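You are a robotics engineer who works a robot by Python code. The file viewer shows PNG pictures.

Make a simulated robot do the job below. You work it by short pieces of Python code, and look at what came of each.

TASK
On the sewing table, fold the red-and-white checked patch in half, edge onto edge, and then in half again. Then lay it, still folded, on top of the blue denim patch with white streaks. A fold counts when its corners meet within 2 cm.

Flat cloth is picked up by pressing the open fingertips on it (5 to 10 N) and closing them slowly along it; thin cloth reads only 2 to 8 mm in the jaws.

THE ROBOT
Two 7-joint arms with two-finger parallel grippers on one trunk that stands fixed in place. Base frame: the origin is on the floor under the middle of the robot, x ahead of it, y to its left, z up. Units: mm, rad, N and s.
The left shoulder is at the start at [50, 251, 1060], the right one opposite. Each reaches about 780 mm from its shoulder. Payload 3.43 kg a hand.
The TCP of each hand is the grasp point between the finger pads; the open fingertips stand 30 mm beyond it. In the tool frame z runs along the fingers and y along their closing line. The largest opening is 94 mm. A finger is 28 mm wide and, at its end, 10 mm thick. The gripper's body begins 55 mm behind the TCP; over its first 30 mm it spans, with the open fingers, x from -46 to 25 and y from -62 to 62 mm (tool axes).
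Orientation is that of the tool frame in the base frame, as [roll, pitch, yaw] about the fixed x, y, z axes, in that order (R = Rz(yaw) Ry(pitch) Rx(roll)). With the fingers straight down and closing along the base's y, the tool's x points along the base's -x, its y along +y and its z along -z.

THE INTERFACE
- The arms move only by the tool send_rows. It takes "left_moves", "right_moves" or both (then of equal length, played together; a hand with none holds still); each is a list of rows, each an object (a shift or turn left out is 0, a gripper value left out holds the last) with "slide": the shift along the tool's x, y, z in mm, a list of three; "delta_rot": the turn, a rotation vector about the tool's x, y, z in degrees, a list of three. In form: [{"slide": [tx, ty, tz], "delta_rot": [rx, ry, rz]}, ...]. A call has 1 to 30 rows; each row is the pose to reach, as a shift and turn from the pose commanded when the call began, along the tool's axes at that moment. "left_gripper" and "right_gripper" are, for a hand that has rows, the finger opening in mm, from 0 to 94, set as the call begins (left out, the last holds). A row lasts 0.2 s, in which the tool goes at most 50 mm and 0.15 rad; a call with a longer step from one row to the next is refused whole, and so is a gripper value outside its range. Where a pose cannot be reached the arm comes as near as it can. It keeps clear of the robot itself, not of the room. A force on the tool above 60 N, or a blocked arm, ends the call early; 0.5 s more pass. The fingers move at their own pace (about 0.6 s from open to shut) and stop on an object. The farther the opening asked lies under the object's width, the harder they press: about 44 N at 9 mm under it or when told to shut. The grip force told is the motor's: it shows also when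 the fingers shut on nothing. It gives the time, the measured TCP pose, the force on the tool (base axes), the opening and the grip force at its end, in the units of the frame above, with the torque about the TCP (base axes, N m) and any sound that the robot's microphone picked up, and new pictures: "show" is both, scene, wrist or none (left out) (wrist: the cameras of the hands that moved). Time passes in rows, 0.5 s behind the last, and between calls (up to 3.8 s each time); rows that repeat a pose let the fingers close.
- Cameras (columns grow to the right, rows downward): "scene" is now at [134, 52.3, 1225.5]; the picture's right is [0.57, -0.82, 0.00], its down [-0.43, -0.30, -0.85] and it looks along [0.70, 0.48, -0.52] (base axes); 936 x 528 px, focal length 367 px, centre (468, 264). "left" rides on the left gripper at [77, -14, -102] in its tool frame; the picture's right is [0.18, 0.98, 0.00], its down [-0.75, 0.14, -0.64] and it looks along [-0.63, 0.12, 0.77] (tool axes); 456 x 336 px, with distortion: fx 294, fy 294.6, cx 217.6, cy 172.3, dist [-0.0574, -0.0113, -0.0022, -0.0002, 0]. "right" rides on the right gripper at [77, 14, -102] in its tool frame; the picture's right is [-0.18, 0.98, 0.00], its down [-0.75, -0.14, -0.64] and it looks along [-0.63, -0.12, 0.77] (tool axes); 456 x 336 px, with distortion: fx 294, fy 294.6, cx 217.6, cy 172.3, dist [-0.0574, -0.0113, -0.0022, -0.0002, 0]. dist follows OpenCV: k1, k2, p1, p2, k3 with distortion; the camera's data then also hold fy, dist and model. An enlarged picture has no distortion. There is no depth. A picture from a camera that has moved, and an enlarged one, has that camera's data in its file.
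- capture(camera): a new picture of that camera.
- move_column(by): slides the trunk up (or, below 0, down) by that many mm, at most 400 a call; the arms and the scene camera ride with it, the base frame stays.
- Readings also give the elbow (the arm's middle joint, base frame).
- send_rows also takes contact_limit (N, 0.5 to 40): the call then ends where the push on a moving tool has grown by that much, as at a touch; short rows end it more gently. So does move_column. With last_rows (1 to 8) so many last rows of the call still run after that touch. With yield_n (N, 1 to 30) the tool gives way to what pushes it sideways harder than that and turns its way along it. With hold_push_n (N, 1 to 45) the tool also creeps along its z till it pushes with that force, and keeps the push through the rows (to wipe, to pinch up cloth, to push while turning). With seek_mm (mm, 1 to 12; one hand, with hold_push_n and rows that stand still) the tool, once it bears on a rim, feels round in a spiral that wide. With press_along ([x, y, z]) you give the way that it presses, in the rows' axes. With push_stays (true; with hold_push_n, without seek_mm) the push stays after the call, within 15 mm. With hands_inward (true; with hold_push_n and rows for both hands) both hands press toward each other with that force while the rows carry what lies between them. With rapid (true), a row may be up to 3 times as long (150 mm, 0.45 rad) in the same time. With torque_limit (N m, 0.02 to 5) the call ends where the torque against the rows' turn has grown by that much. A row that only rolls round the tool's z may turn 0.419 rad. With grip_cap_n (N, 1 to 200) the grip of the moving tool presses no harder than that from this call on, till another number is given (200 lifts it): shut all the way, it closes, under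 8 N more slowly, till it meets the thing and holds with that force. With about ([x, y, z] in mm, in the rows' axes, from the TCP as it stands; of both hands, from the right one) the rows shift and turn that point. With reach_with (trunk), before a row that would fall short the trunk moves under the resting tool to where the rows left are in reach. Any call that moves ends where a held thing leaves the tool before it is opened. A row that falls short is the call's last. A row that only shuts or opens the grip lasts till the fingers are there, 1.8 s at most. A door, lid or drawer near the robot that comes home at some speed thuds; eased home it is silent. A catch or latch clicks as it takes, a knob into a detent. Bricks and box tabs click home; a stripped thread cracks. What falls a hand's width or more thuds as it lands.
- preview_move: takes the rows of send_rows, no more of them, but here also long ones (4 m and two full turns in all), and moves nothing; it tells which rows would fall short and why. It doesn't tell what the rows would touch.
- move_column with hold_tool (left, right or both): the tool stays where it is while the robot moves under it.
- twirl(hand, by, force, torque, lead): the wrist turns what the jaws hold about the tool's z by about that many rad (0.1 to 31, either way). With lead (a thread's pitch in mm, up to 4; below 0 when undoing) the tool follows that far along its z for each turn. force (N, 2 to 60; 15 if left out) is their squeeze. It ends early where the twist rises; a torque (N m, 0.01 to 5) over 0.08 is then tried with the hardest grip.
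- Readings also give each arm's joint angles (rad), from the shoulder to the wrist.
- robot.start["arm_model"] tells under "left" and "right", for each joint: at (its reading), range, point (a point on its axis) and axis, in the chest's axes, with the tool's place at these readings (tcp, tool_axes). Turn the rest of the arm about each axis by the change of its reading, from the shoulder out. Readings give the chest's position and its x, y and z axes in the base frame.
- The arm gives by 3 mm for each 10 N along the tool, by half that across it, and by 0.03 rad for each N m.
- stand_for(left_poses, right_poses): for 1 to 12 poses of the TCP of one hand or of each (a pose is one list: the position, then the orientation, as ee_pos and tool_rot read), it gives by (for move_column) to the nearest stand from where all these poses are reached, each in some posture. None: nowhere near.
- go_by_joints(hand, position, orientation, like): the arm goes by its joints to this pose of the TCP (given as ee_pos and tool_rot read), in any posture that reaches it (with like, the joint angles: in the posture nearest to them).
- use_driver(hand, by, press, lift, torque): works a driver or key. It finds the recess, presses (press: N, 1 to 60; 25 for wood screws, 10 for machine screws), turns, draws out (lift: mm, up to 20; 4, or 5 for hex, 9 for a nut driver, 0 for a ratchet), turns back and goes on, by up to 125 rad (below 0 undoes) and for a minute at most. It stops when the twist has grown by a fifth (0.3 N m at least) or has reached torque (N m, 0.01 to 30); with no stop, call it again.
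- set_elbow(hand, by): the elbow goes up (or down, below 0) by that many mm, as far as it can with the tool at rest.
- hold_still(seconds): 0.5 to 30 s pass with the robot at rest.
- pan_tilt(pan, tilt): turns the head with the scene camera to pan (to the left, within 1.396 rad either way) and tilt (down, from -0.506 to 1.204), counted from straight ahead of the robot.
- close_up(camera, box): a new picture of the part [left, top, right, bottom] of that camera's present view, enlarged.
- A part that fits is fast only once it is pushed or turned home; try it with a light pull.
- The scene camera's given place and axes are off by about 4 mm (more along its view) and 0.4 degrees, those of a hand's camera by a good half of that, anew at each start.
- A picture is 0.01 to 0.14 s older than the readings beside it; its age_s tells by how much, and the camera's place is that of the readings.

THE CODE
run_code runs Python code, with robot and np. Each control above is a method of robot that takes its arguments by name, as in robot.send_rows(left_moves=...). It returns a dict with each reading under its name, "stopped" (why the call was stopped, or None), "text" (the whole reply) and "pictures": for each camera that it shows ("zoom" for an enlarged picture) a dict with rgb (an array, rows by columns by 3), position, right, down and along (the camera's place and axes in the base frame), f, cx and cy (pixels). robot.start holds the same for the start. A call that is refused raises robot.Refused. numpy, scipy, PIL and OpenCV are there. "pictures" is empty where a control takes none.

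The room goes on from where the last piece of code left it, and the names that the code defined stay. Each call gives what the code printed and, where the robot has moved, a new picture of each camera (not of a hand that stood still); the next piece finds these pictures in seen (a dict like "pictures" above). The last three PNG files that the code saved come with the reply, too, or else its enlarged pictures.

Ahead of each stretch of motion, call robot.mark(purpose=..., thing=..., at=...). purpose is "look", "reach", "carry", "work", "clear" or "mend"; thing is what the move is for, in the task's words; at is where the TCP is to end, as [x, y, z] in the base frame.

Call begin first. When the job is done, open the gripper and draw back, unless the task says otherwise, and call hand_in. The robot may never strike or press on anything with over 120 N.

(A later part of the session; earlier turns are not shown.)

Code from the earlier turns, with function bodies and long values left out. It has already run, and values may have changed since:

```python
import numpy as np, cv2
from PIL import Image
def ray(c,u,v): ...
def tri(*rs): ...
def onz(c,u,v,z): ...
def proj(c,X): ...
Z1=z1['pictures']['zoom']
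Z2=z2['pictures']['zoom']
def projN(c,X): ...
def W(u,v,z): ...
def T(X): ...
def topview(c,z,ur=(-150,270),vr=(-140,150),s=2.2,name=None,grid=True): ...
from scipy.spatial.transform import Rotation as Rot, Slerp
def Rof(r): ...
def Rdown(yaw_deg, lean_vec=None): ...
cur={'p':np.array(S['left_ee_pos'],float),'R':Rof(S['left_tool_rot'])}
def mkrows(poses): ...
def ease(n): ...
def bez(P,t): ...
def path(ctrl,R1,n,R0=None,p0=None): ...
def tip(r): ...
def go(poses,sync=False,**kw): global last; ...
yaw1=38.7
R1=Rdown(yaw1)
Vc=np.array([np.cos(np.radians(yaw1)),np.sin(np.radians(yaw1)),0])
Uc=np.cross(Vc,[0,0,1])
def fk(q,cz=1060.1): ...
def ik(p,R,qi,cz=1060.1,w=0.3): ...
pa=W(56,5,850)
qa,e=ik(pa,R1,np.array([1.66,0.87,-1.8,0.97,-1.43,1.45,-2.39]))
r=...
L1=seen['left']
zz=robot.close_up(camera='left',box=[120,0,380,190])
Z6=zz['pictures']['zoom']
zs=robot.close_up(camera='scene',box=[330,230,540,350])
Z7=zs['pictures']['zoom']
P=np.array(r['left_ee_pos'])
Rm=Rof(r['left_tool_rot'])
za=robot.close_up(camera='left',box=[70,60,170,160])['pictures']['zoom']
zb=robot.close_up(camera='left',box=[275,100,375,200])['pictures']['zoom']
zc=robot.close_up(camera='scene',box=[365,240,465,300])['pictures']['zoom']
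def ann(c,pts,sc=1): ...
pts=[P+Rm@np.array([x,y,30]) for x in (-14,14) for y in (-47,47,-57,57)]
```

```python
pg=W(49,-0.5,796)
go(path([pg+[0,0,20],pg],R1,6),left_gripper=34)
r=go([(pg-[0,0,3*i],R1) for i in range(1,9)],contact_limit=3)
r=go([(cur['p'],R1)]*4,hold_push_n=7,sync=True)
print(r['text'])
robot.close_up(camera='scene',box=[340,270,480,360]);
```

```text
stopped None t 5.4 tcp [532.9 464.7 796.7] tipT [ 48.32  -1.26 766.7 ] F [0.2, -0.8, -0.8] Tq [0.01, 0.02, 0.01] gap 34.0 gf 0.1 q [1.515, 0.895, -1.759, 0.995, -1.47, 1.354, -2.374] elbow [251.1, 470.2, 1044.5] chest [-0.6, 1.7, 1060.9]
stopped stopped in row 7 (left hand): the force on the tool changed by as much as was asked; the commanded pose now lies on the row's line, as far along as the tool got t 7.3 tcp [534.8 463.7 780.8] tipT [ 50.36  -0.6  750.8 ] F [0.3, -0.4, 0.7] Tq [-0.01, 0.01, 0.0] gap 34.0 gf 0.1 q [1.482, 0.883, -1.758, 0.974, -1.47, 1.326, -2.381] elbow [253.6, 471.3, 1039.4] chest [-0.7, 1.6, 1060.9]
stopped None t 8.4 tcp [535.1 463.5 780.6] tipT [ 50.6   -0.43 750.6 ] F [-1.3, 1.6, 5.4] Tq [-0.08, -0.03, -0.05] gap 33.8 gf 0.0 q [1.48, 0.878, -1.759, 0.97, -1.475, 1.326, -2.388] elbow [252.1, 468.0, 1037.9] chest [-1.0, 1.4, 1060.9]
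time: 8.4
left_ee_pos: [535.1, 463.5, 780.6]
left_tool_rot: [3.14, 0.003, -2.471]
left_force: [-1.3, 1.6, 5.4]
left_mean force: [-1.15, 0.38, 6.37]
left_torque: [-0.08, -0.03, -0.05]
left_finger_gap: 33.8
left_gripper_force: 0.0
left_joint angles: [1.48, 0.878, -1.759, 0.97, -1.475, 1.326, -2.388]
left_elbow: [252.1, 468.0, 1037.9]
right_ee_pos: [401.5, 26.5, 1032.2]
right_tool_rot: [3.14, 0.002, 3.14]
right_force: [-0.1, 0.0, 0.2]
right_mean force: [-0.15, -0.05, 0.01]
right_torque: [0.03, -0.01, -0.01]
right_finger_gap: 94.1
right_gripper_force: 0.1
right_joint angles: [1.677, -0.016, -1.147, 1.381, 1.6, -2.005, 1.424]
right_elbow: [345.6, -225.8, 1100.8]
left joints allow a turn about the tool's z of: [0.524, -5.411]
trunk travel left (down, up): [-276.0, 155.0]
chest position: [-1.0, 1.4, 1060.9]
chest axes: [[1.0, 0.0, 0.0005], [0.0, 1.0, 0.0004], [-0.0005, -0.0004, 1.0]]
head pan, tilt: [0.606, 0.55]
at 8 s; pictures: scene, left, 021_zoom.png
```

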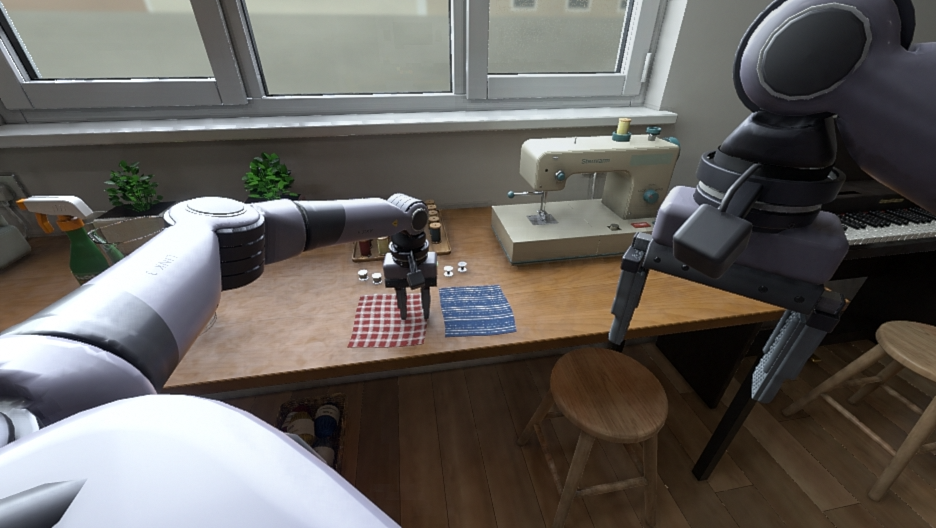

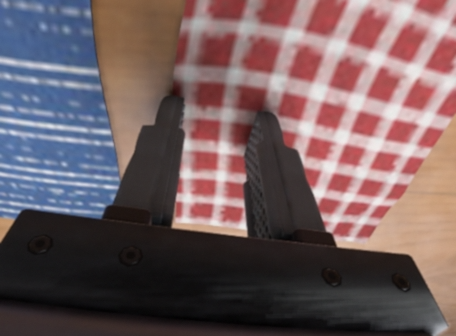

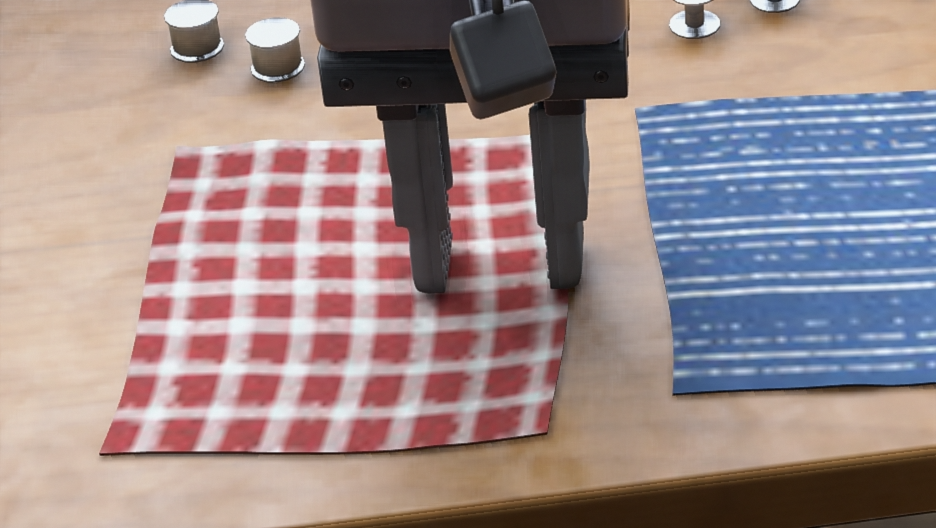

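```python
r=go([(cur['p'],R1)]*10,hold_push_n=7,left_gripper=0,grip_cap_n=7.5,sync=True)
print(r['text'][:400])
robot.close_up(camera='scene',box=[340,270,480,360]);
robot.close_up(camera='left',box=[110,20,330,190]);
```

```text
stopped None t 12.4 tcp [534.3 464.4 782.1] tipT [ 49.52  -0.41 752.1 ] F [-0.4, -1.1, 5.7] Tq [-0.02, 0.0, 0.01] gap 7.6 gf 10.7 q [1.478, 0.878, -1.756, 0.969, -1.473, 1.325, -2.388] elbow [255.0, 466.2, 1037.3] chest [-1.6, -1.2, 1061.2]
time: 12.4
left_ee_pos: [534.3, 464.4, 782.1]
left_tool_rot: [-3.139, 0.002, -2.473]
left_force: [-0.4, -1.1, 5.7]
left_mean force: [-0.59, -0.28, 7.41]
left_torque: [-0.02, 0.0, 0.01]
left_finger_gap: 7.6
left_gripper_force: 10.7
left_joint angles: [1.478, 0.878, -1.756, 0.969, -1.473, 1.325, -2.388]
left_elbow: [255.0, 466.2, 1037.3]
right_ee_pos: [401.9, 26.8, 1033.2]
right_tool_rot: [3.14, 0.0
at 12 s; pictures: scene, left, 024_zoom.png, 025_zoom.png
```

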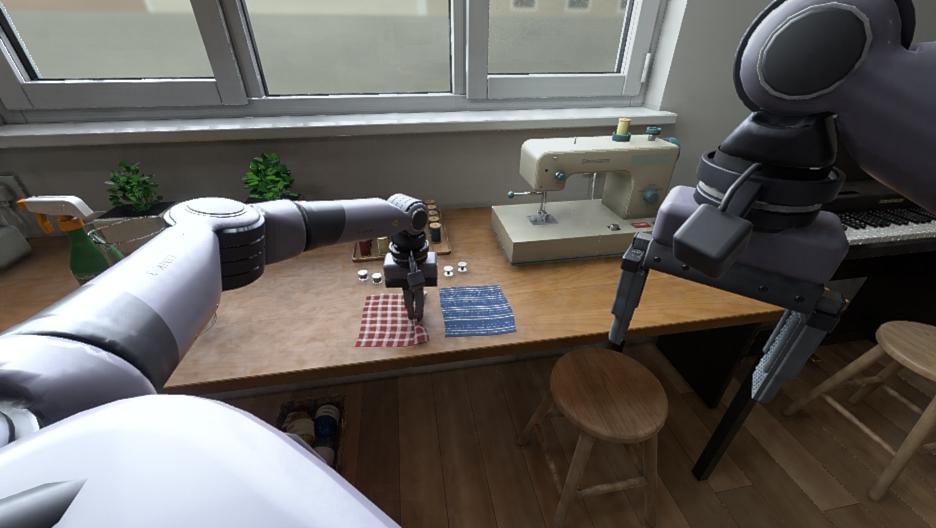

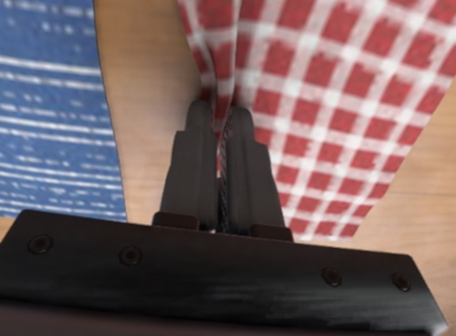

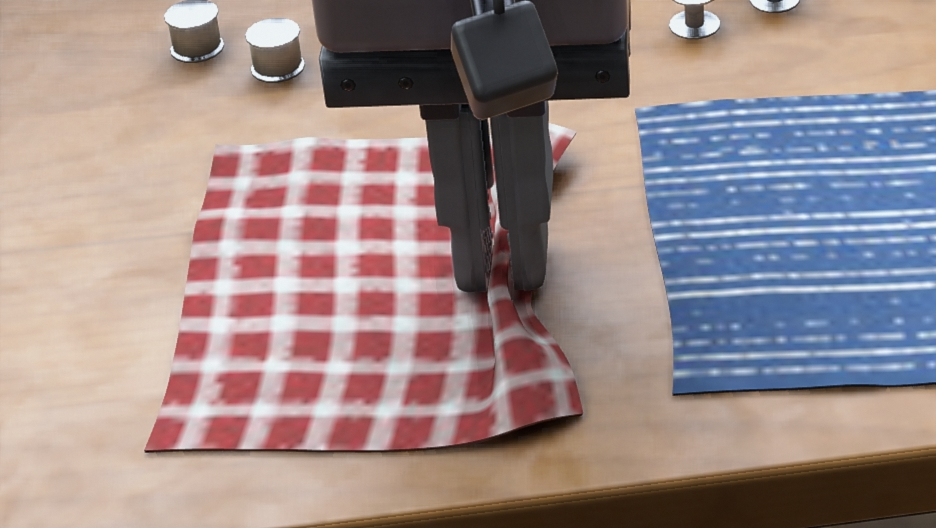

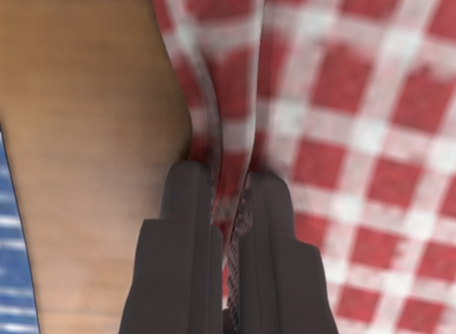

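```python
t0=tip(r).copy(); t0[2]=751
def fpose(s,h,lean,side=0):
    R=Rdown(yaw1,-lean*Vc)
    return (t0-s*Uc+side*Vc+np.array([0,0,h])-R[:,2]*30,R)
from scipy.interpolate import PchipInterpolator
def spline(keys,n,easing=True):
    K=np.array(keys,float);d=np.r_[0,np.cumsum(np.linalg.norm(np.diff(K,axis=0),axis=1))]
    f=PchipInterpolator(d/d[-1],K)
    ts=ease(n) if easing else np.arange(1,n+1)/n
    return [f(t) for t in ts]
keys=[(0,0,0),(5,18,5),(20,42,20),(42,52,38),(62,42,52),(76,24,60)]
poses=[fpose(*k) for k in spline(keys,24)]
print(robot.preview_move(left_moves=mkrows(poses))['text'])
q=np.array(r['left_joint angles'])
for p,R in poses[::3]+poses[-1:]:
    q,e=ik(p,R,q);a,b,pts=fk(q);print(q,round(e,1),'elbow',pts[3],'wristT',T(pts[5]))
```

```text
left hand would fall short: row 19, 20, 21, 22, 23, 24 (row 19: joint 7 at its end (1 is at the shoulder); short by 5.0 mm and 0.035 rad; another posture of the arm reaches the last pose; with reach_with the robot looks for a place from which the rows are in reach)
[ 1.48  0.88 -1.75  0.97 -1.47  1.33 -2.39] 0.0 elbow [ 253.32  467.56 1038.23] wristT [ 49.08  -0.36 971.56]
[ 1.49  0.91 -1.74  1.   -1.46  1.33 -2.39] 0.0 elbow [ 246.63  473.92 1041.18] wristT [ 40.26   0.53 979.49]
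[ 1.5   0.99 -1.7   1.05 -1.41  1.3  -2.43] 0.0 elbow [ 228.29  489.14 1044.86] wristT [ 14.11   3.18 992.71]
[ 1.47  1.13 -1.63  1.12 -1.27  1.22 -2.55] 0.0 elbow [ 194.33  511.14 1044.24] wristT [ -39.19    8.56 1000.18]
[ 1.36  1.26 -1.54  1.12 -0.99  1.13 -2.79] 0.0 elbow [ 157.48  527.99 1037.48] wristT [-109.27   15.65  984.74]
[ 0.68  1.22 -0.67  1.02 -0.99  1.24 -2.98] 0.0 elbow [132.79 526.27 981.47] wristT [-168.1    21.6   945.28]
[ 0.42  0.86  0.25  0.95 -1.57  1.57 -2.98] 7.2 elbow [145.54 480.03 895.07] wristT [-197.6    18.75  913.92]
[ 0.38  0.83  0.32  0.96 -1.57  1.57 -2.98] 16.9 elbow [139.51 475.21 885.33] wristT [-207.69   12.37  899.71]
[ 0.37  0.83  0.33  0.96 -1.57  1.57 -2.98] 18.6 elbow [138.46 474.37 883.73] wristT [-209.28   11.21  897.07]
at 12 s; pictures: scene
```

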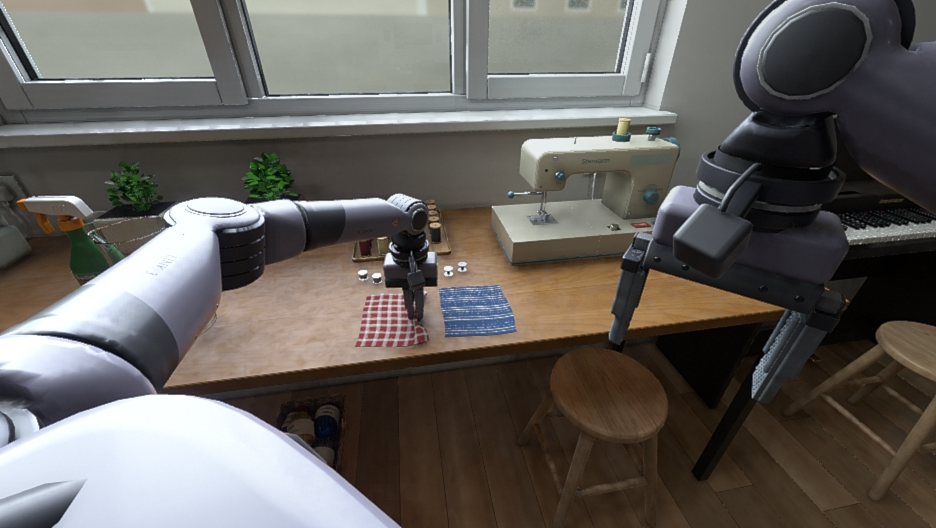

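```python
pend=fpose(76,24,48)
robot.mark(purpose='work',thing='first fold of the red-and-white checked patch',at=pend[0].tolist())
keys=[(0,2,0),(5,18,5),(20,42,20),(44,50,38),(54,46,44)]
poses=[fpose(*k) for k in spline(keys,14)]
r=go(poses,grip_cap_n=15)
robot.close_up(camera='scene',box=[320,260,470,360]);
```

```text
stopped None t 15.7 tcp [487.  523.7 814.1] tipT [ -5.35   5.13 792.47] F [0.2, 0.1, 0.0] Tq [0.03, 0.01, -0.03] gap 6.6 gf 14.2 q [1.056, 1.29, -1.258, 1.035, -0.81, 1.131, -3.012] elbow [141.9, 531.6, 1015.1] chest [-0.5, -0.0, 1061.5]
at 16 s; pictures: scene, left, 030_zoom.png
```

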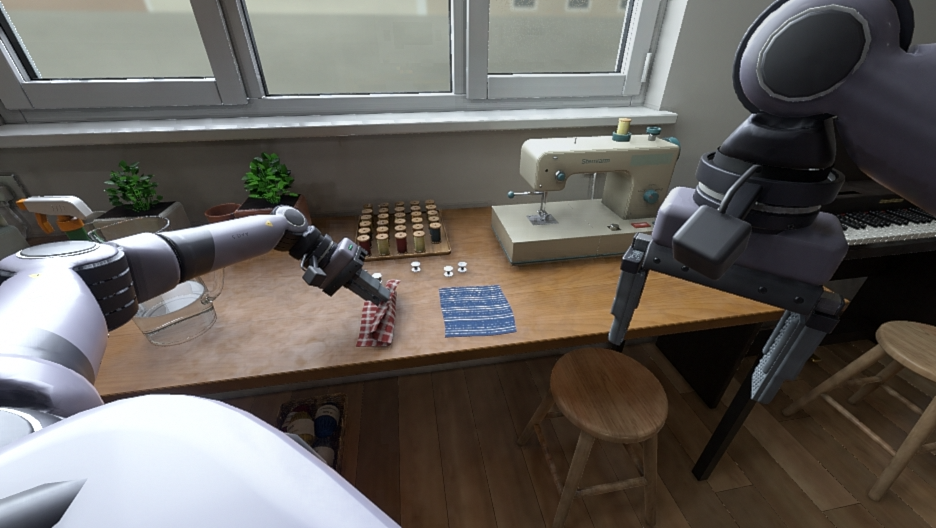

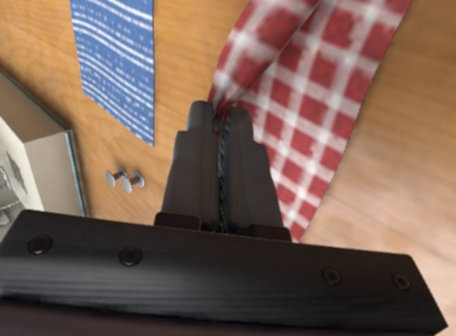

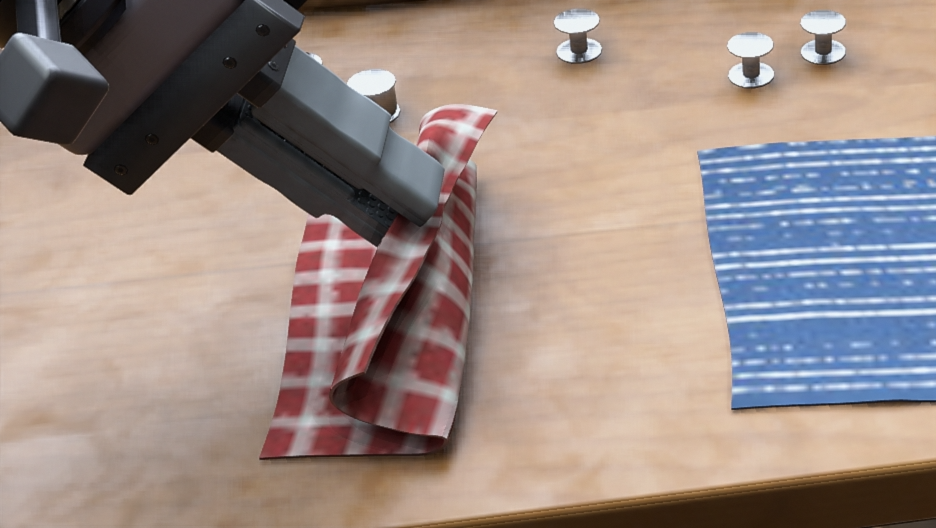

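```python
def fixs(c):
    c=dict(c)
    rv=-(37/3232)*c['down']*1.0 + (-32/3232)*c['right']*1.0
    # turn the camera so that things appear 37 px right / 32 px up (at f=3232)
    Rr=Rot.from_rotvec(rv).as_matrix()
    for k in ('right','down','along'): c[k]=Rr@c[k]
    return c
print(proj(fixs(zc),pts[4])-proj(zc,pts[4]))
Z=robot.close_up(camera='scene',box=[335,270,425,355])['pictures']['zoom']
Image.fromarray(cv2.resize(Z['rgb'],None,fx=1.7,fy=1.7,interpolation=cv2.INTER_CUBIC)).save('a.png')
Zl=robot.close_up(camera='left',box=[170,0,430,250])['pictures']['zoom']
Image.fromarray(cv2.resize(Zl['rgb'],None,fx=2,fy=2,interpolation=cv2.INTER_CUBIC)).save('b.png')
topview(fixs(Z),751,ur=(-100,100),vr=(-110,170),s=3,name='t1.png');
```

```text
[ 64.24 -41.18]
at 16 s; pictures: a.png, b.png, t1.png
```

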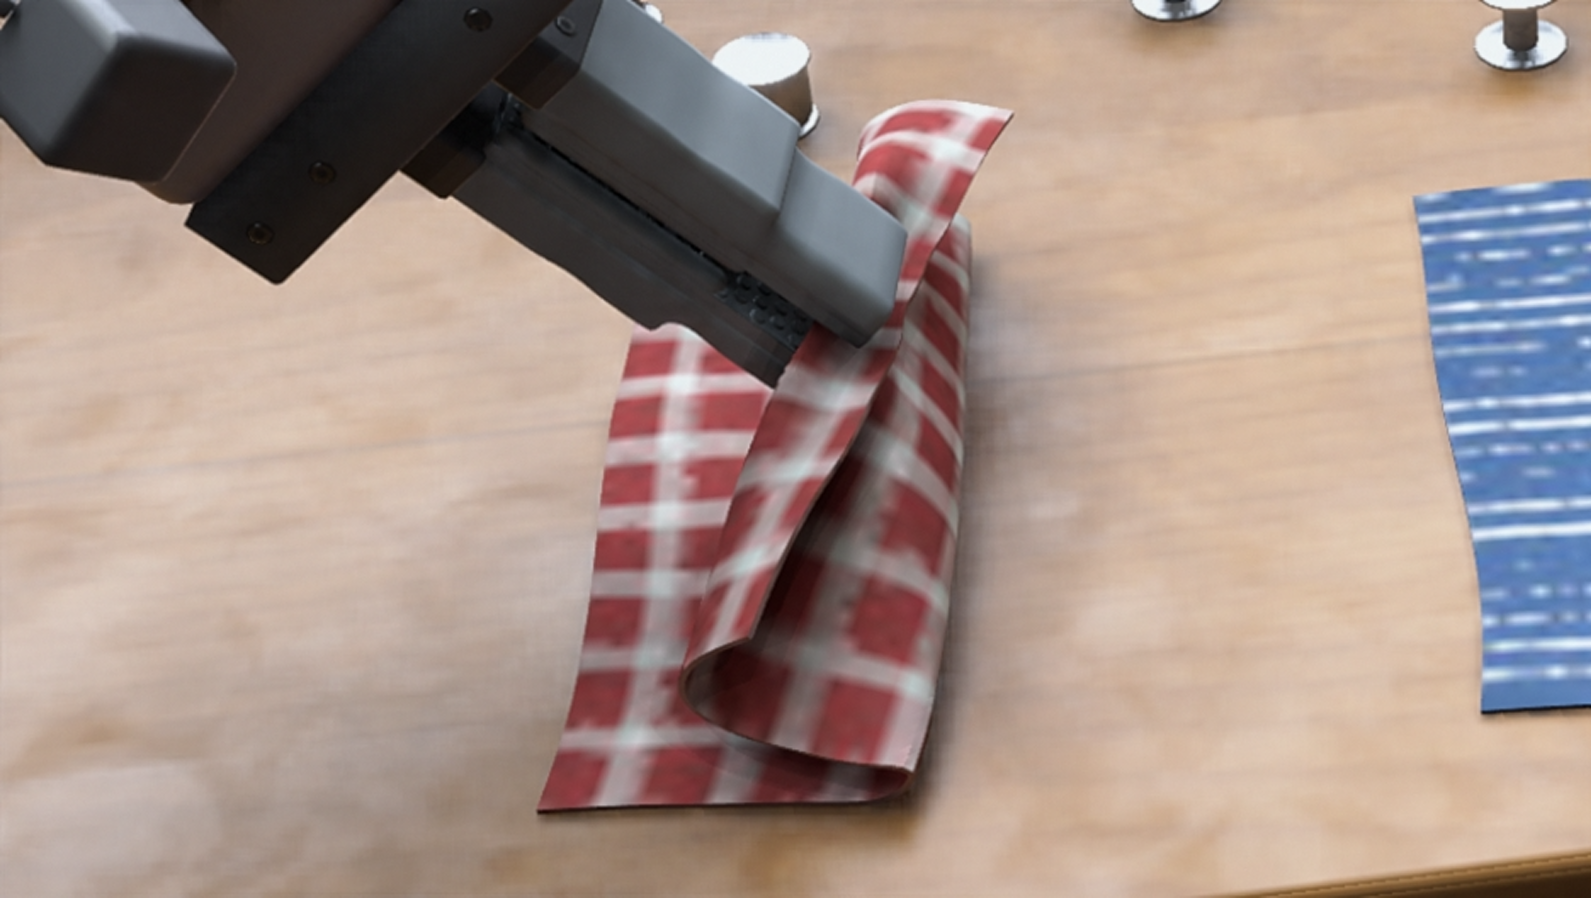

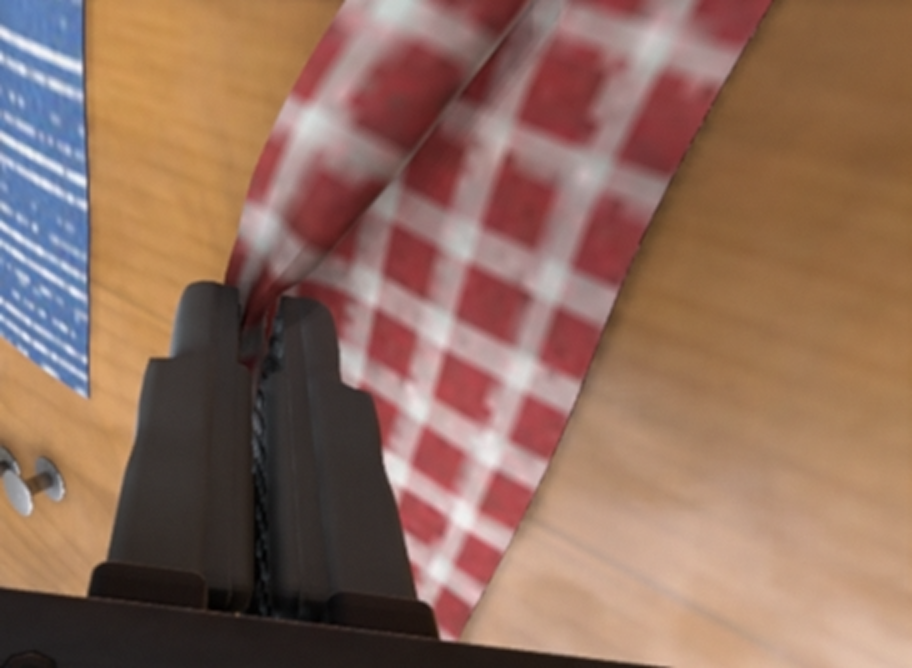

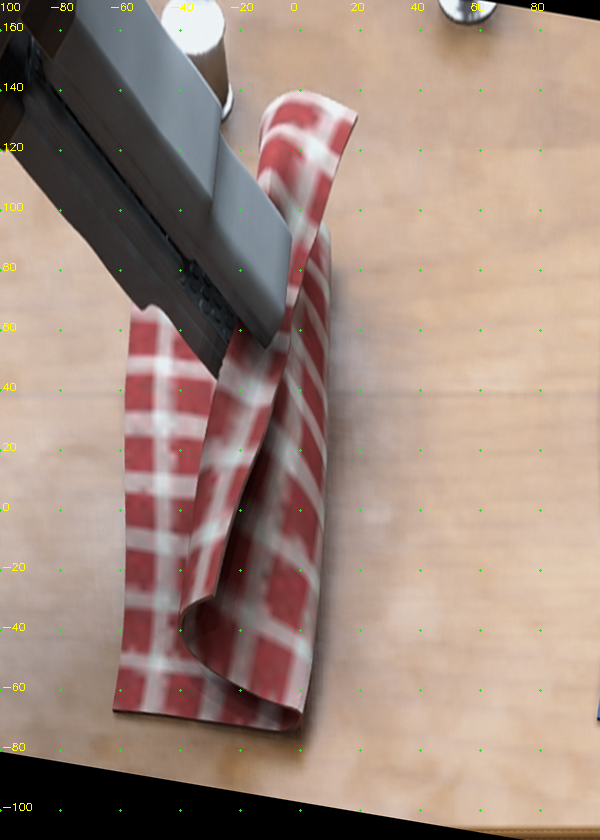

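```python
print(r['left_tool_rot'],Rot.from_matrix(cur['R']).as_euler('xyz'),cur['p'],r['left_ee_pos'])
keys=[(54,46,44),(63,37,44),(69,26,43)]
poses=[fpose(*k) for k in spline(keys,6)]
print(robot.preview_move(left_moves=mkrows(poses))['text'])
r=go(poses)
Z=robot.close_up(camera='scene',box=[325,275,425,360])['pictures']['zoom']
Image.fromarray(Z['rgb']).save('a.png')
topview(fixs(Z),751,ur=(-100,100),vr=(-110,170),s=3,name='t1.png');
```

```text
[-2.376, -0.003, -2.468] [-2.37  0.   -2.47] [487.6  522.78 818.58] [487.0, 523.7, 814.1]
every row is in reach
stopped None t 17.5 tcp [477.8 534.5 794.3] tipT [-19.82   6.23 772.36] F [0.4, 0.2, 0.7] Tq [0.0, 0.0, -0.04] gap 6.6 gf 13.6 q [0.785, 1.246, -0.902, 0.991, -0.953, 1.189, -3.018] elbow [137.0, 530.1, 993.5] chest [-0.5, -0.0, 1061.4]
at 18 s; pictures: scene, left, a.png, t1.png
```

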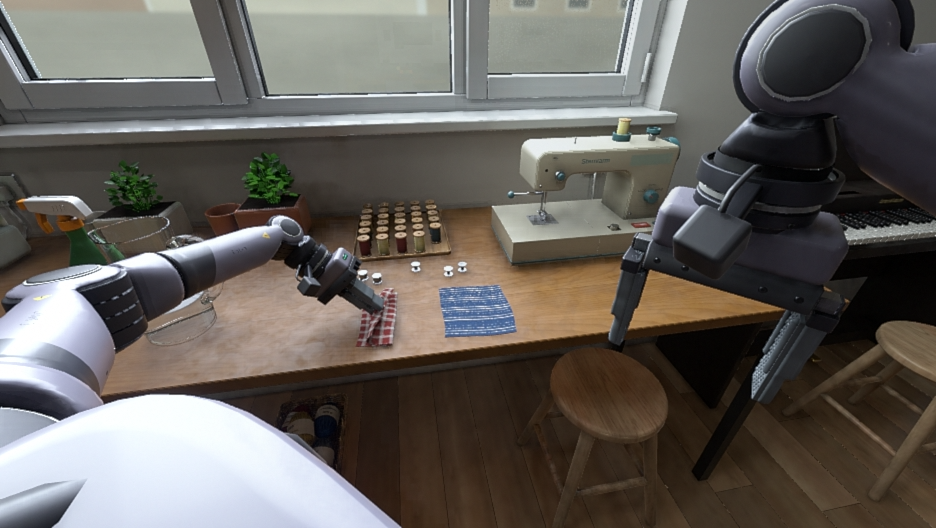

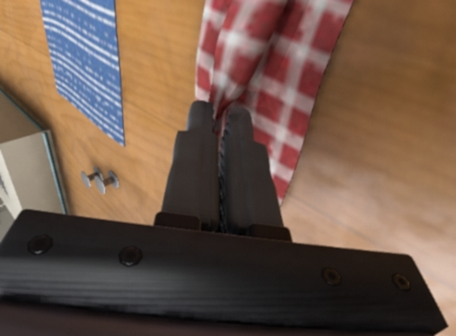

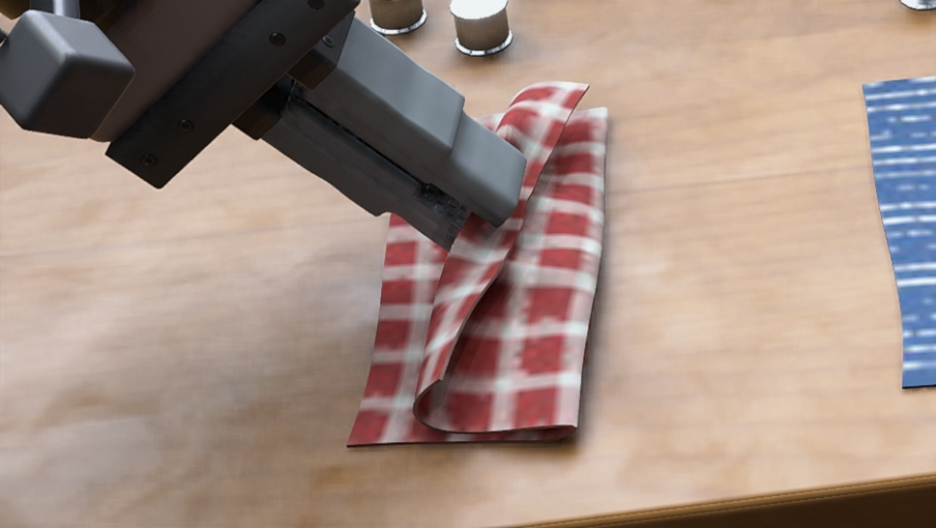

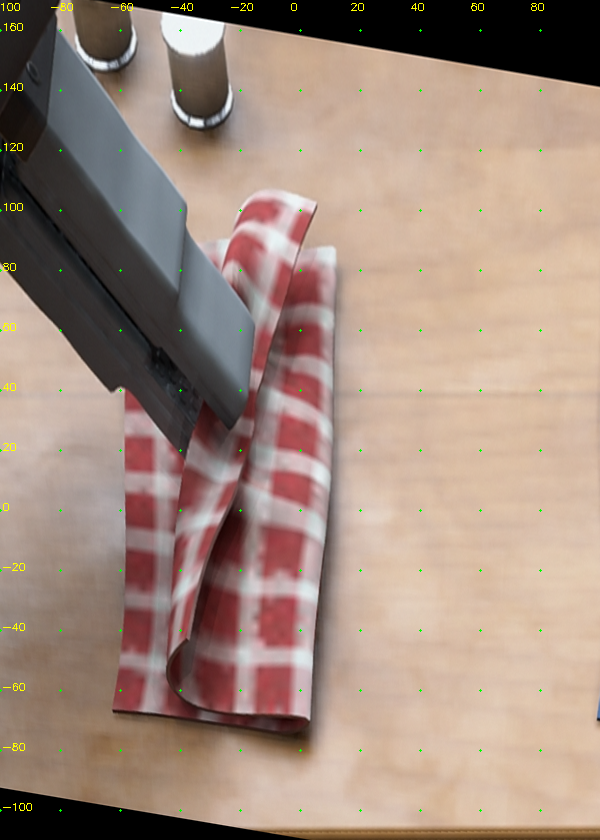

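```python
robot.mark(purpose='clear',thing='red-and-white checked patch',at=fpose(90,58,40)[0].tolist())
poses=[fpose(69,27,43),fpose(69,29,43),fpose(70,30,43),fpose(73,33,43),fpose(79,39,42),fpose(85,47,41),fpose(89,55,40),fpose(90,58,40)]
r=go(poses,left_gripper=30)
Z=robot.close_up(camera='scene',box=[325,275,425,360])['pictures']['zoom']
Image.fromarray(Z['rgb']).save('a.png')
topview(fixs(Z),751,ur=(-100,100),vr=(-110,170),s=3,name='t1.png');
```

```text
stopped None t 19.9 tcp [465.9 548.9 828.1] tipT [-39.68   8.02 805.05] F [0.0, 0.1, -0.4] Tq [0.0, 0.02, -0.01] gap 29.5 gf 0.1 q [0.841, 1.316, -0.899, 1.045, -1.012, 1.253, -2.946] elbow [126.6, 534.9, 1008.8] chest [-0.5, -0.0, 1061.4]
at 20 s; pictures: scene, left, a.png, t1.png
```

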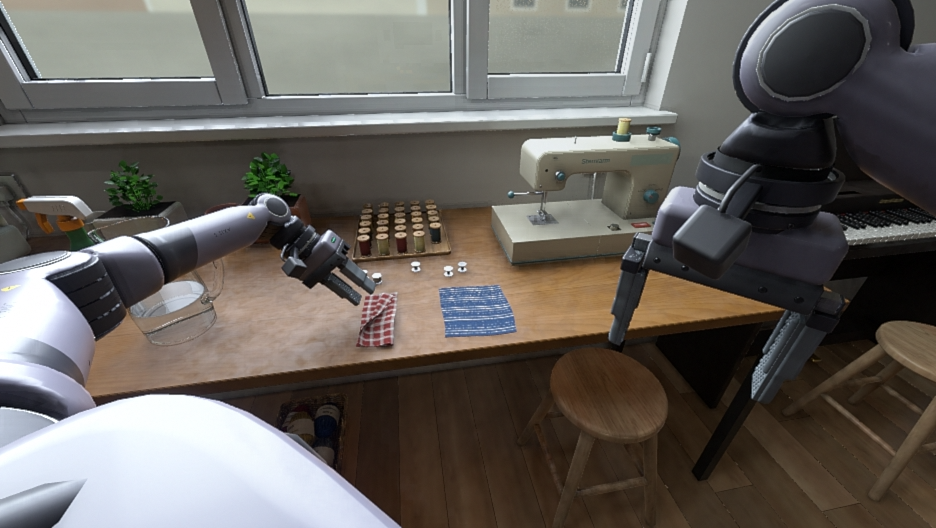

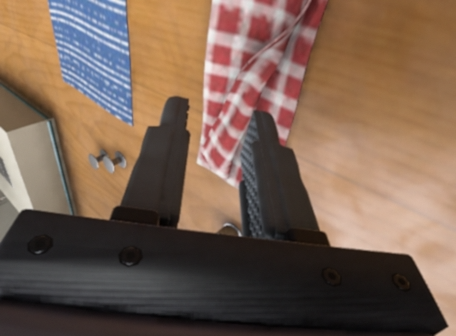

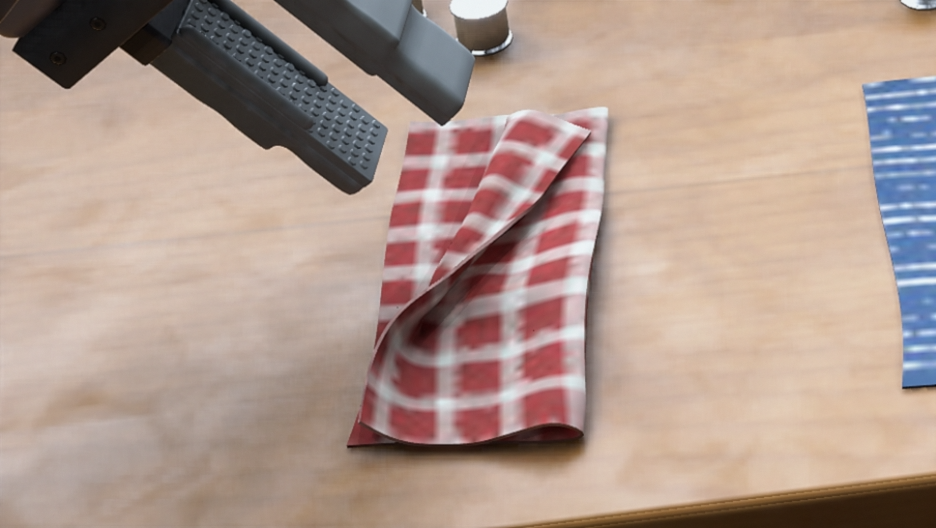

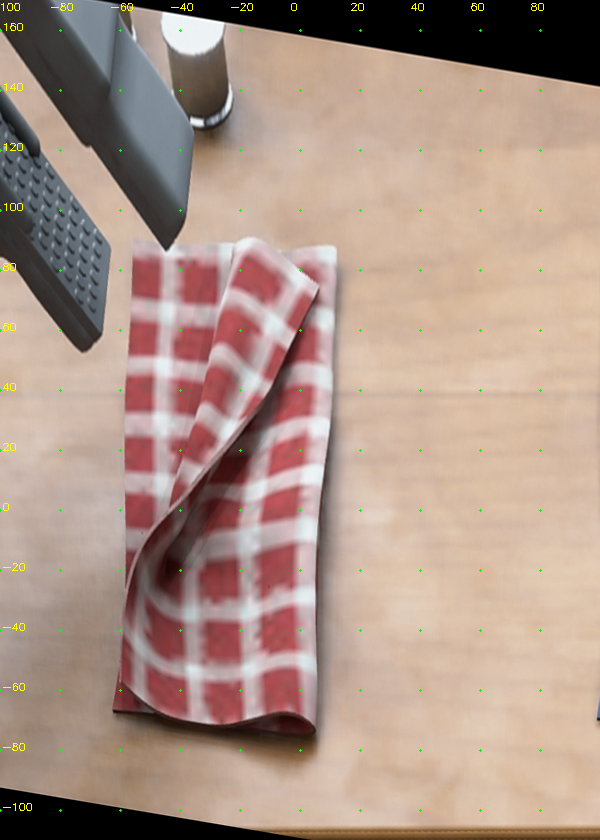

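```python
Zs=robot.close_up(camera='scene',box=[340,285,420,352])['pictures']['zoom']
Zl=robot.close_up(camera='left',box=[170,0,350,200])['pictures']['zoom']
Image.fromarray(cv2.resize(Zs['rgb'],None,fx=1.5,fy=1.5,interpolation=cv2.INTER_CUBIC)).save('a.png')
Image.fromarray(cv2.resize(Zl['rgb'],None,fx=2.5,fy=2.5,interpolation=cv2.INTER_CUBIC)).save('b.png')
topview(Zl,752,ur=(-100,100),vr=(-110,170),s=3,name='t1.png');
print(T(Zl['position']),T(Zs['position']))
```

```text
[-120.72  -60.02  915.9 ] [  63.1  -574.81 1227.5 ]
at 20 s; pictures: a.png, b.png, t1.png
```

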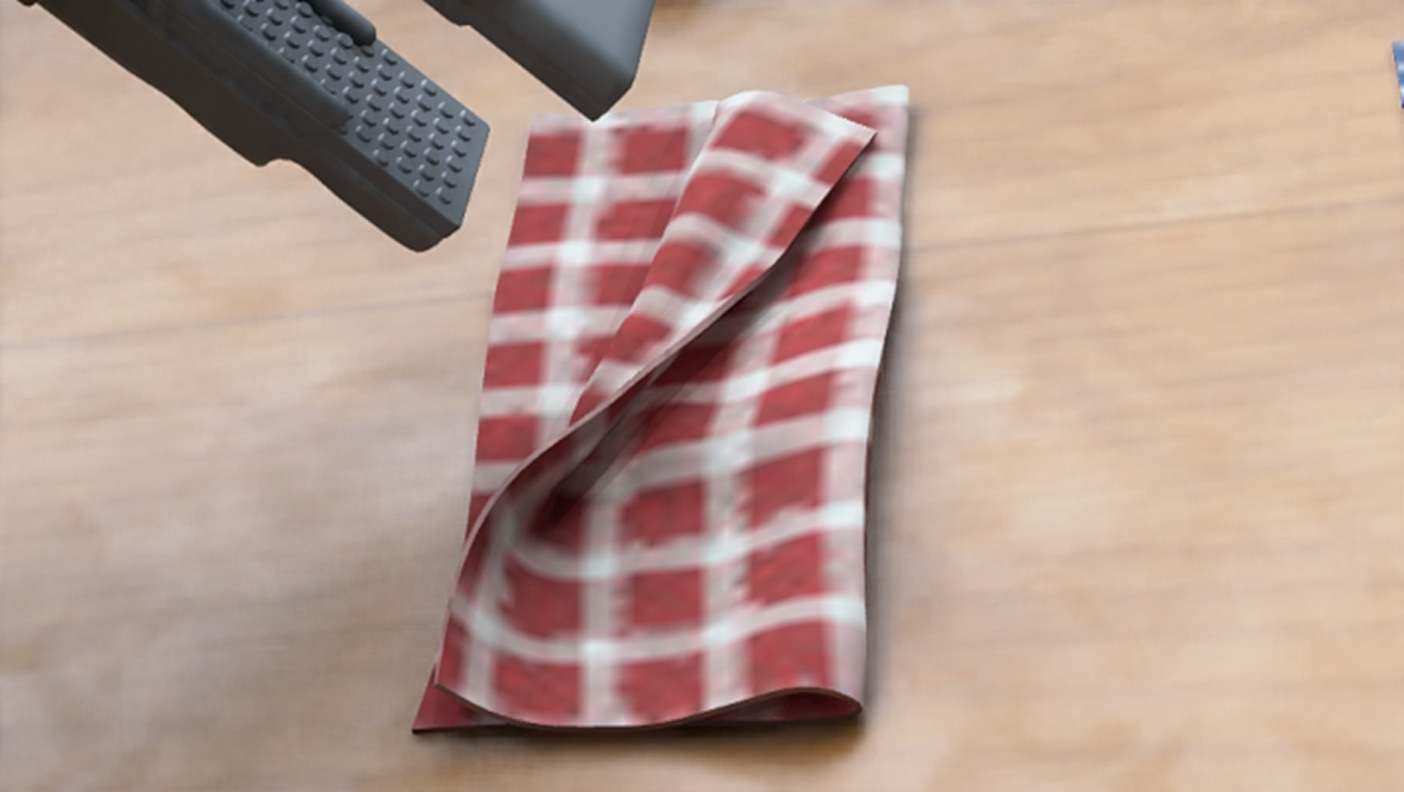

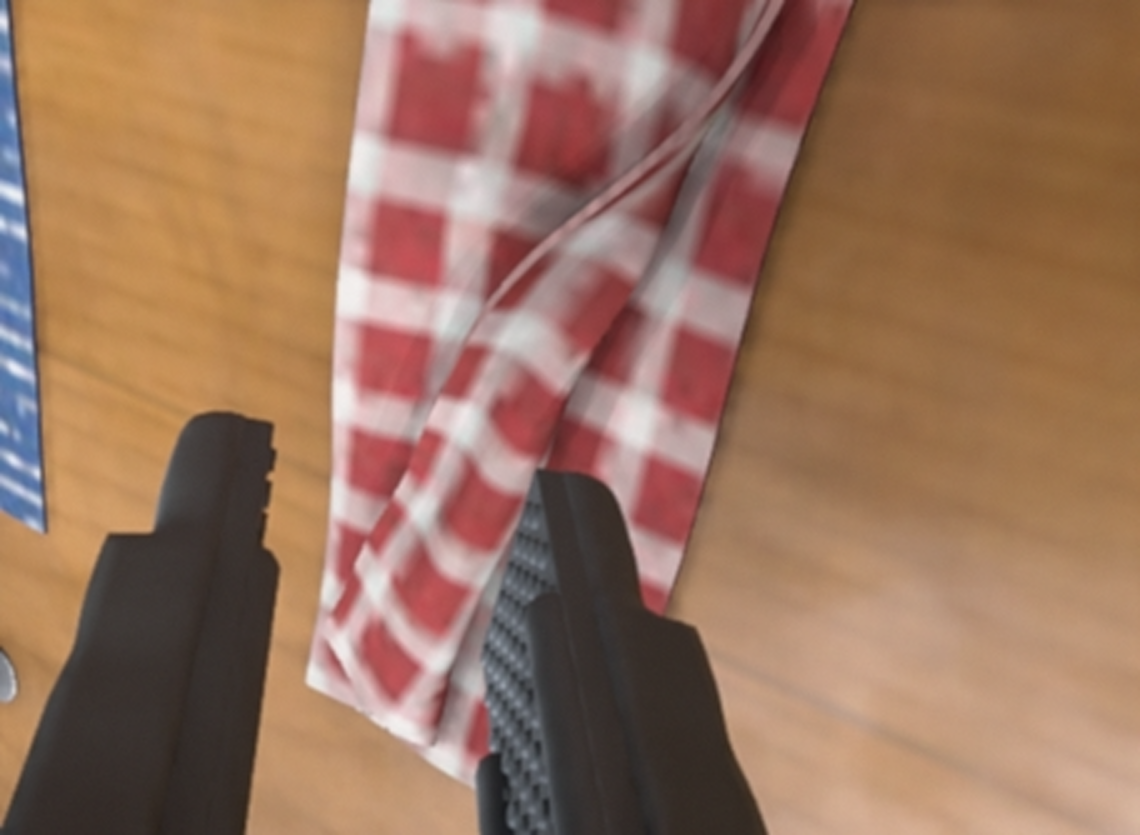

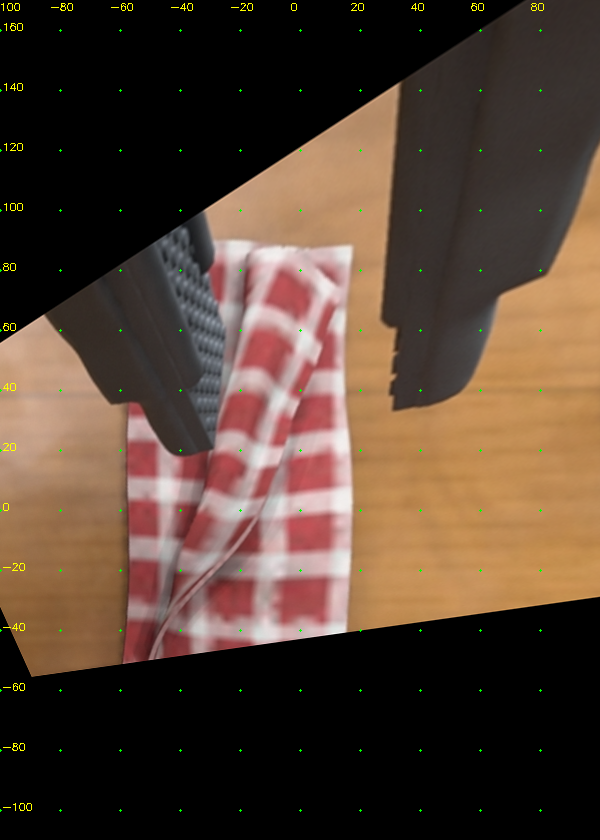

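```python
sc=np.array([(875,132),(830,192),(780,258),(735,297),(680,345),(630,385),(575,425),(525,462),(490,505),(465,555),(450,610)])/1.5
hd=np.array([(325,625),(358,555),(395,490),(430,410),(470,335),(490,300),(540,250),(600,205),(660,160),(715,105),(750,50),(778,0)])/2.5
hdd=np.vstack([np.linspace(a,b,20,endpoint=False) for a,b in zip(hd[:-1],hd[1:])])
Cs=fixs(Zs)
for a in sc:
    best=min((tri(ray(Cs,*a),ray(Zl,*b)) for b in hdd),key=lambda x:x[1][0])
    print(a*1.5,T(best[0]),round(best[1][0],2))
print('crease far',T(tri(ray(Cs,908/1.5,86/1.5),ray(Zl,306/2.5,682/2.5))[0]),tri(ray(Cs,908/1.5,86/1.5),ray(Zl,306/2.5,682/2.5))[1])
print('corner',T(tri(ray(Cs,875/1.5,132/1.5),ray(Zl,325/2.5,625/2.5))[0]))
print('leftedge stripe',T(tri(ray(Cs,480/1.5,405/1.5),ray(Zl,748/2.5,315/2.5))[0]),T(tri(ray(Cs,472/1.5,478/1.5),ray(Zl,797/2.5,150/2.5))[0]))
print('stripe x',T(tri(ray(Cs,727/1.5,450/1.5),ray(Zl,468/2.5,185/2.5))[0]))
```

```text
[875. 132.] [  7.01  64.34 758.37] 0.07
[830. 192.] [ -0.44  45.7  760.09] 0.06
[780. 258.] [ -8.5   26.81 761.21] 0.11
[735. 297.] [-15.07  12.74 765.02] 0.02
[680. 345.] [-22.92  -2.55 768.46] 0.09
[630. 385.] [-30.18 -13.92 770.32] 0.09
[575. 425.] [-38.14 -22.57 770.64] 0.1
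[525. 462.] [-45.48 -29.9  770.26] 0.03
[490. 505.] [-50.7  -36.87 768.16] 0.05
[465. 555.] [-54.17 -45.29 765.88] 0.06
[450. 610.] [-55.45 -50.89 761.33] 1.55
crease far [ 12.77  83.28 755.47] [np.float64(1.2425210794340864), np.float64(1.2425210794342694)]
corner [  7.17  65.62 758.22]
leftedge stripe [-58.08 -13.62 765.18] [-58.21 -33.44 766.72]
stripe x [-15.23 -21.86 762.01]
at 20 s; pictures: none, as the robot has not moved
```

```python
R2=Rdown(yaw1+90)
def tpath(ctrl,R1_,n,rot_end=1.0):
    p0=cur['p']+cur['R'][:,2]*30
    sl=Slerp([0,1],Rot.from_matrix([cur['R'],R1_]))
    out=[]
    for i,t in enumerate(ease(n)):
        x=min((i+1)/n/rot_end,1); s=0.5*(0.5-0.5*np.cos(np.pi*x))+0.5*x
        R=sl(min(s,1)).as_matrix(); out.append((bez([p0]+list(ctrl),t)-R[:,2]*30,R))
    return out
poses=tpath([W(-20,15,812),W(4,29,812),W(4,29,768)],R2,18,rot_end=0.88)
stroke=[(W(4,29,798)-Uc*s-[0,0,12],R2) for s in (20,50,80)]
print(robot.preview_move(left_moves=mkrows(poses+stroke))['text'])
robot.mark(purpose='mend',thing='curled-back corner of the red-and-white checked patch',at=(W(4,29,786)-Uc*75).tolist())
r=go(poses,left_gripper=40)
Z=robot.close_up(camera='scene',box=[335,275,435,360])['pictures']['zoom']
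```

```text
every row is in reach
stopped None t 23.8 tcp [523.3 518.1 793.3] tipT [  3.41  29.32 763.3 ] F [0.7, 0.1, -0.2] Tq [-0.02, -0.02, 0.0] gap 39.6 gf 0.1 q [1.203, 0.904, -1.124, 0.864, -1.84, 1.539, -0.99] elbow [237.3, 473.4, 998.3] chest [-0.6, -0.0, 1061.4]
at 24 s; pictures: scene, left, 045_zoom.png
```

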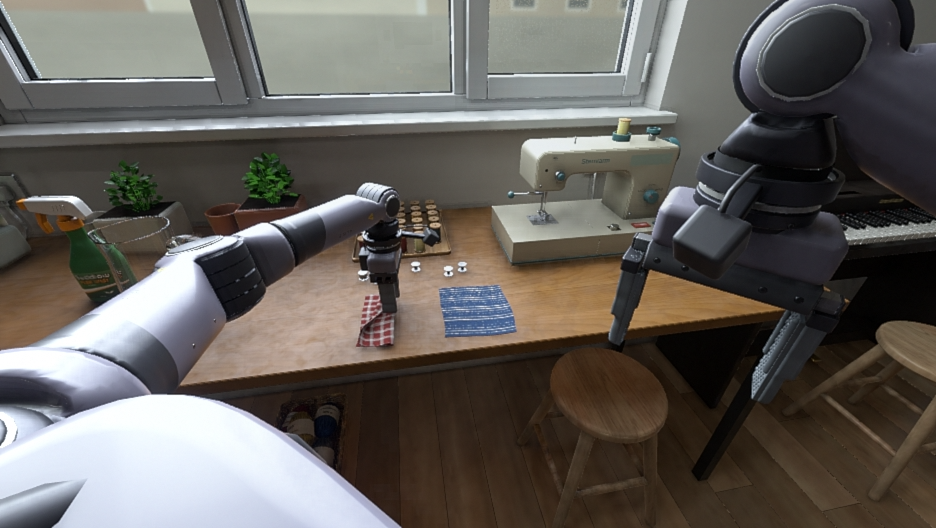

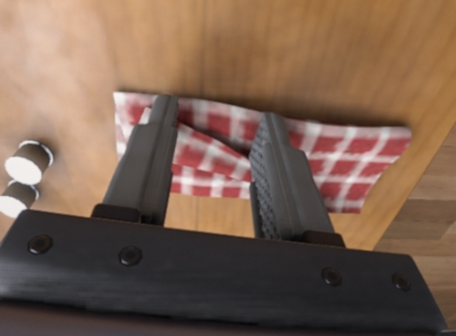

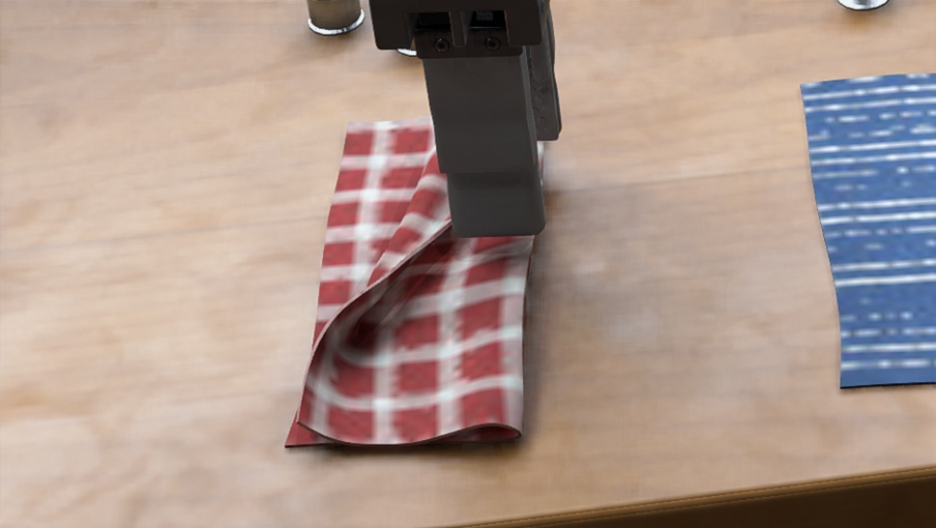

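```python
cur['p']=np.array(r['left_ee_pos'],float)
ps=cur['p'].copy()
def sp(s,z): p=ps-Uc*s;p[2]=z;return (p,R2)
r=go([sp(1,791),sp(4,788.5),sp(9,787),sp(15,786.5),sp(21,786),sp(27,785.8),sp(33,785.6),sp(38,785.5)],contact_limit=3)
Z=robot.close_up(camera='scene',box=[335,275,435,360])['pictures']['zoom']
```

```text
stopped None t 26.0 tcp [498.9 546.7 785.8] tipT [-34.1   31.91 755.8 ] F [0.4, 0.8, 0.0] Tq [-0.01, 0.02, -0.03] gap 39.6 gf 0.1 q [1.155, 0.99, -1.112, 0.902, -1.81, 1.513, -1.037] elbow [221.5, 490.7, 993.2] chest [-0.6, -0.0, 1061.4]
at 26 s; pictures: scene, left, 048_zoom.png
```

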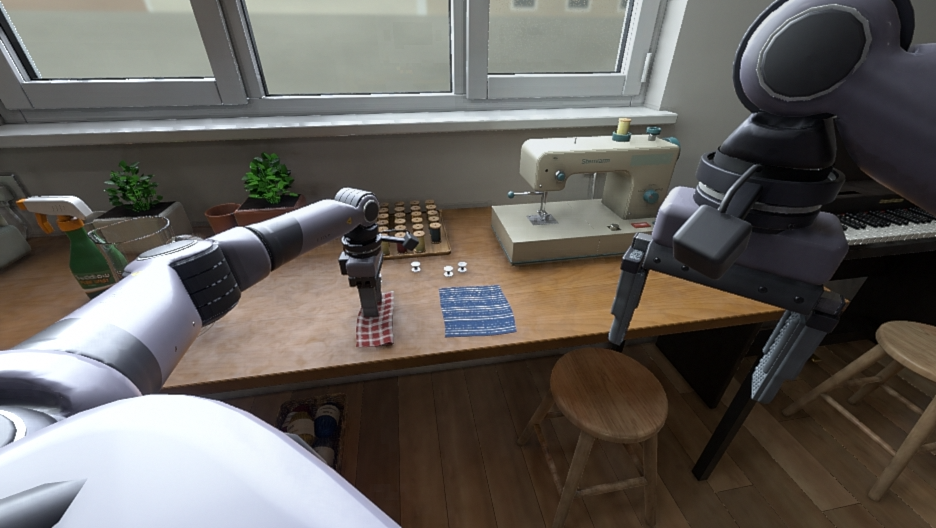

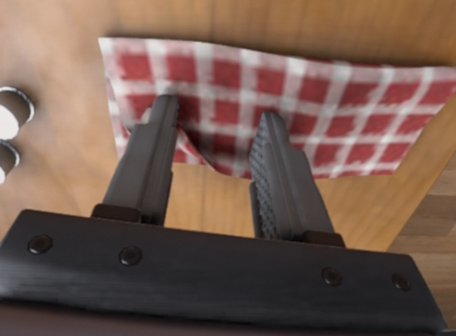

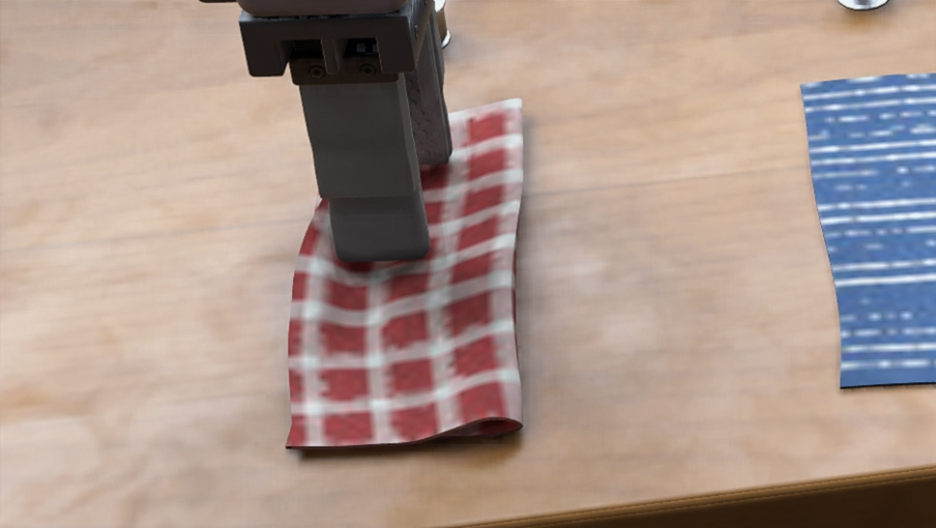

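```python
Zl=robot.close_up(camera='left',box=[80,20,290,200])['pictures']['zoom']
Image.fromarray(cv2.resize(Zl['rgb'],None,fx=2.2,fy=2.2,interpolation=cv2.INTER_CUBIC)).save('b.png')
topview(seen['left'],753,ur=(-120,80),vr=(-110,130),s=3,name='t1.png');
topview(fixs(Z),752,ur=(-120,80),vr=(-110,130),s=3,name='t2.png');
```

```text
at 26 s; pictures: b.png, t1.png, t2.png
```

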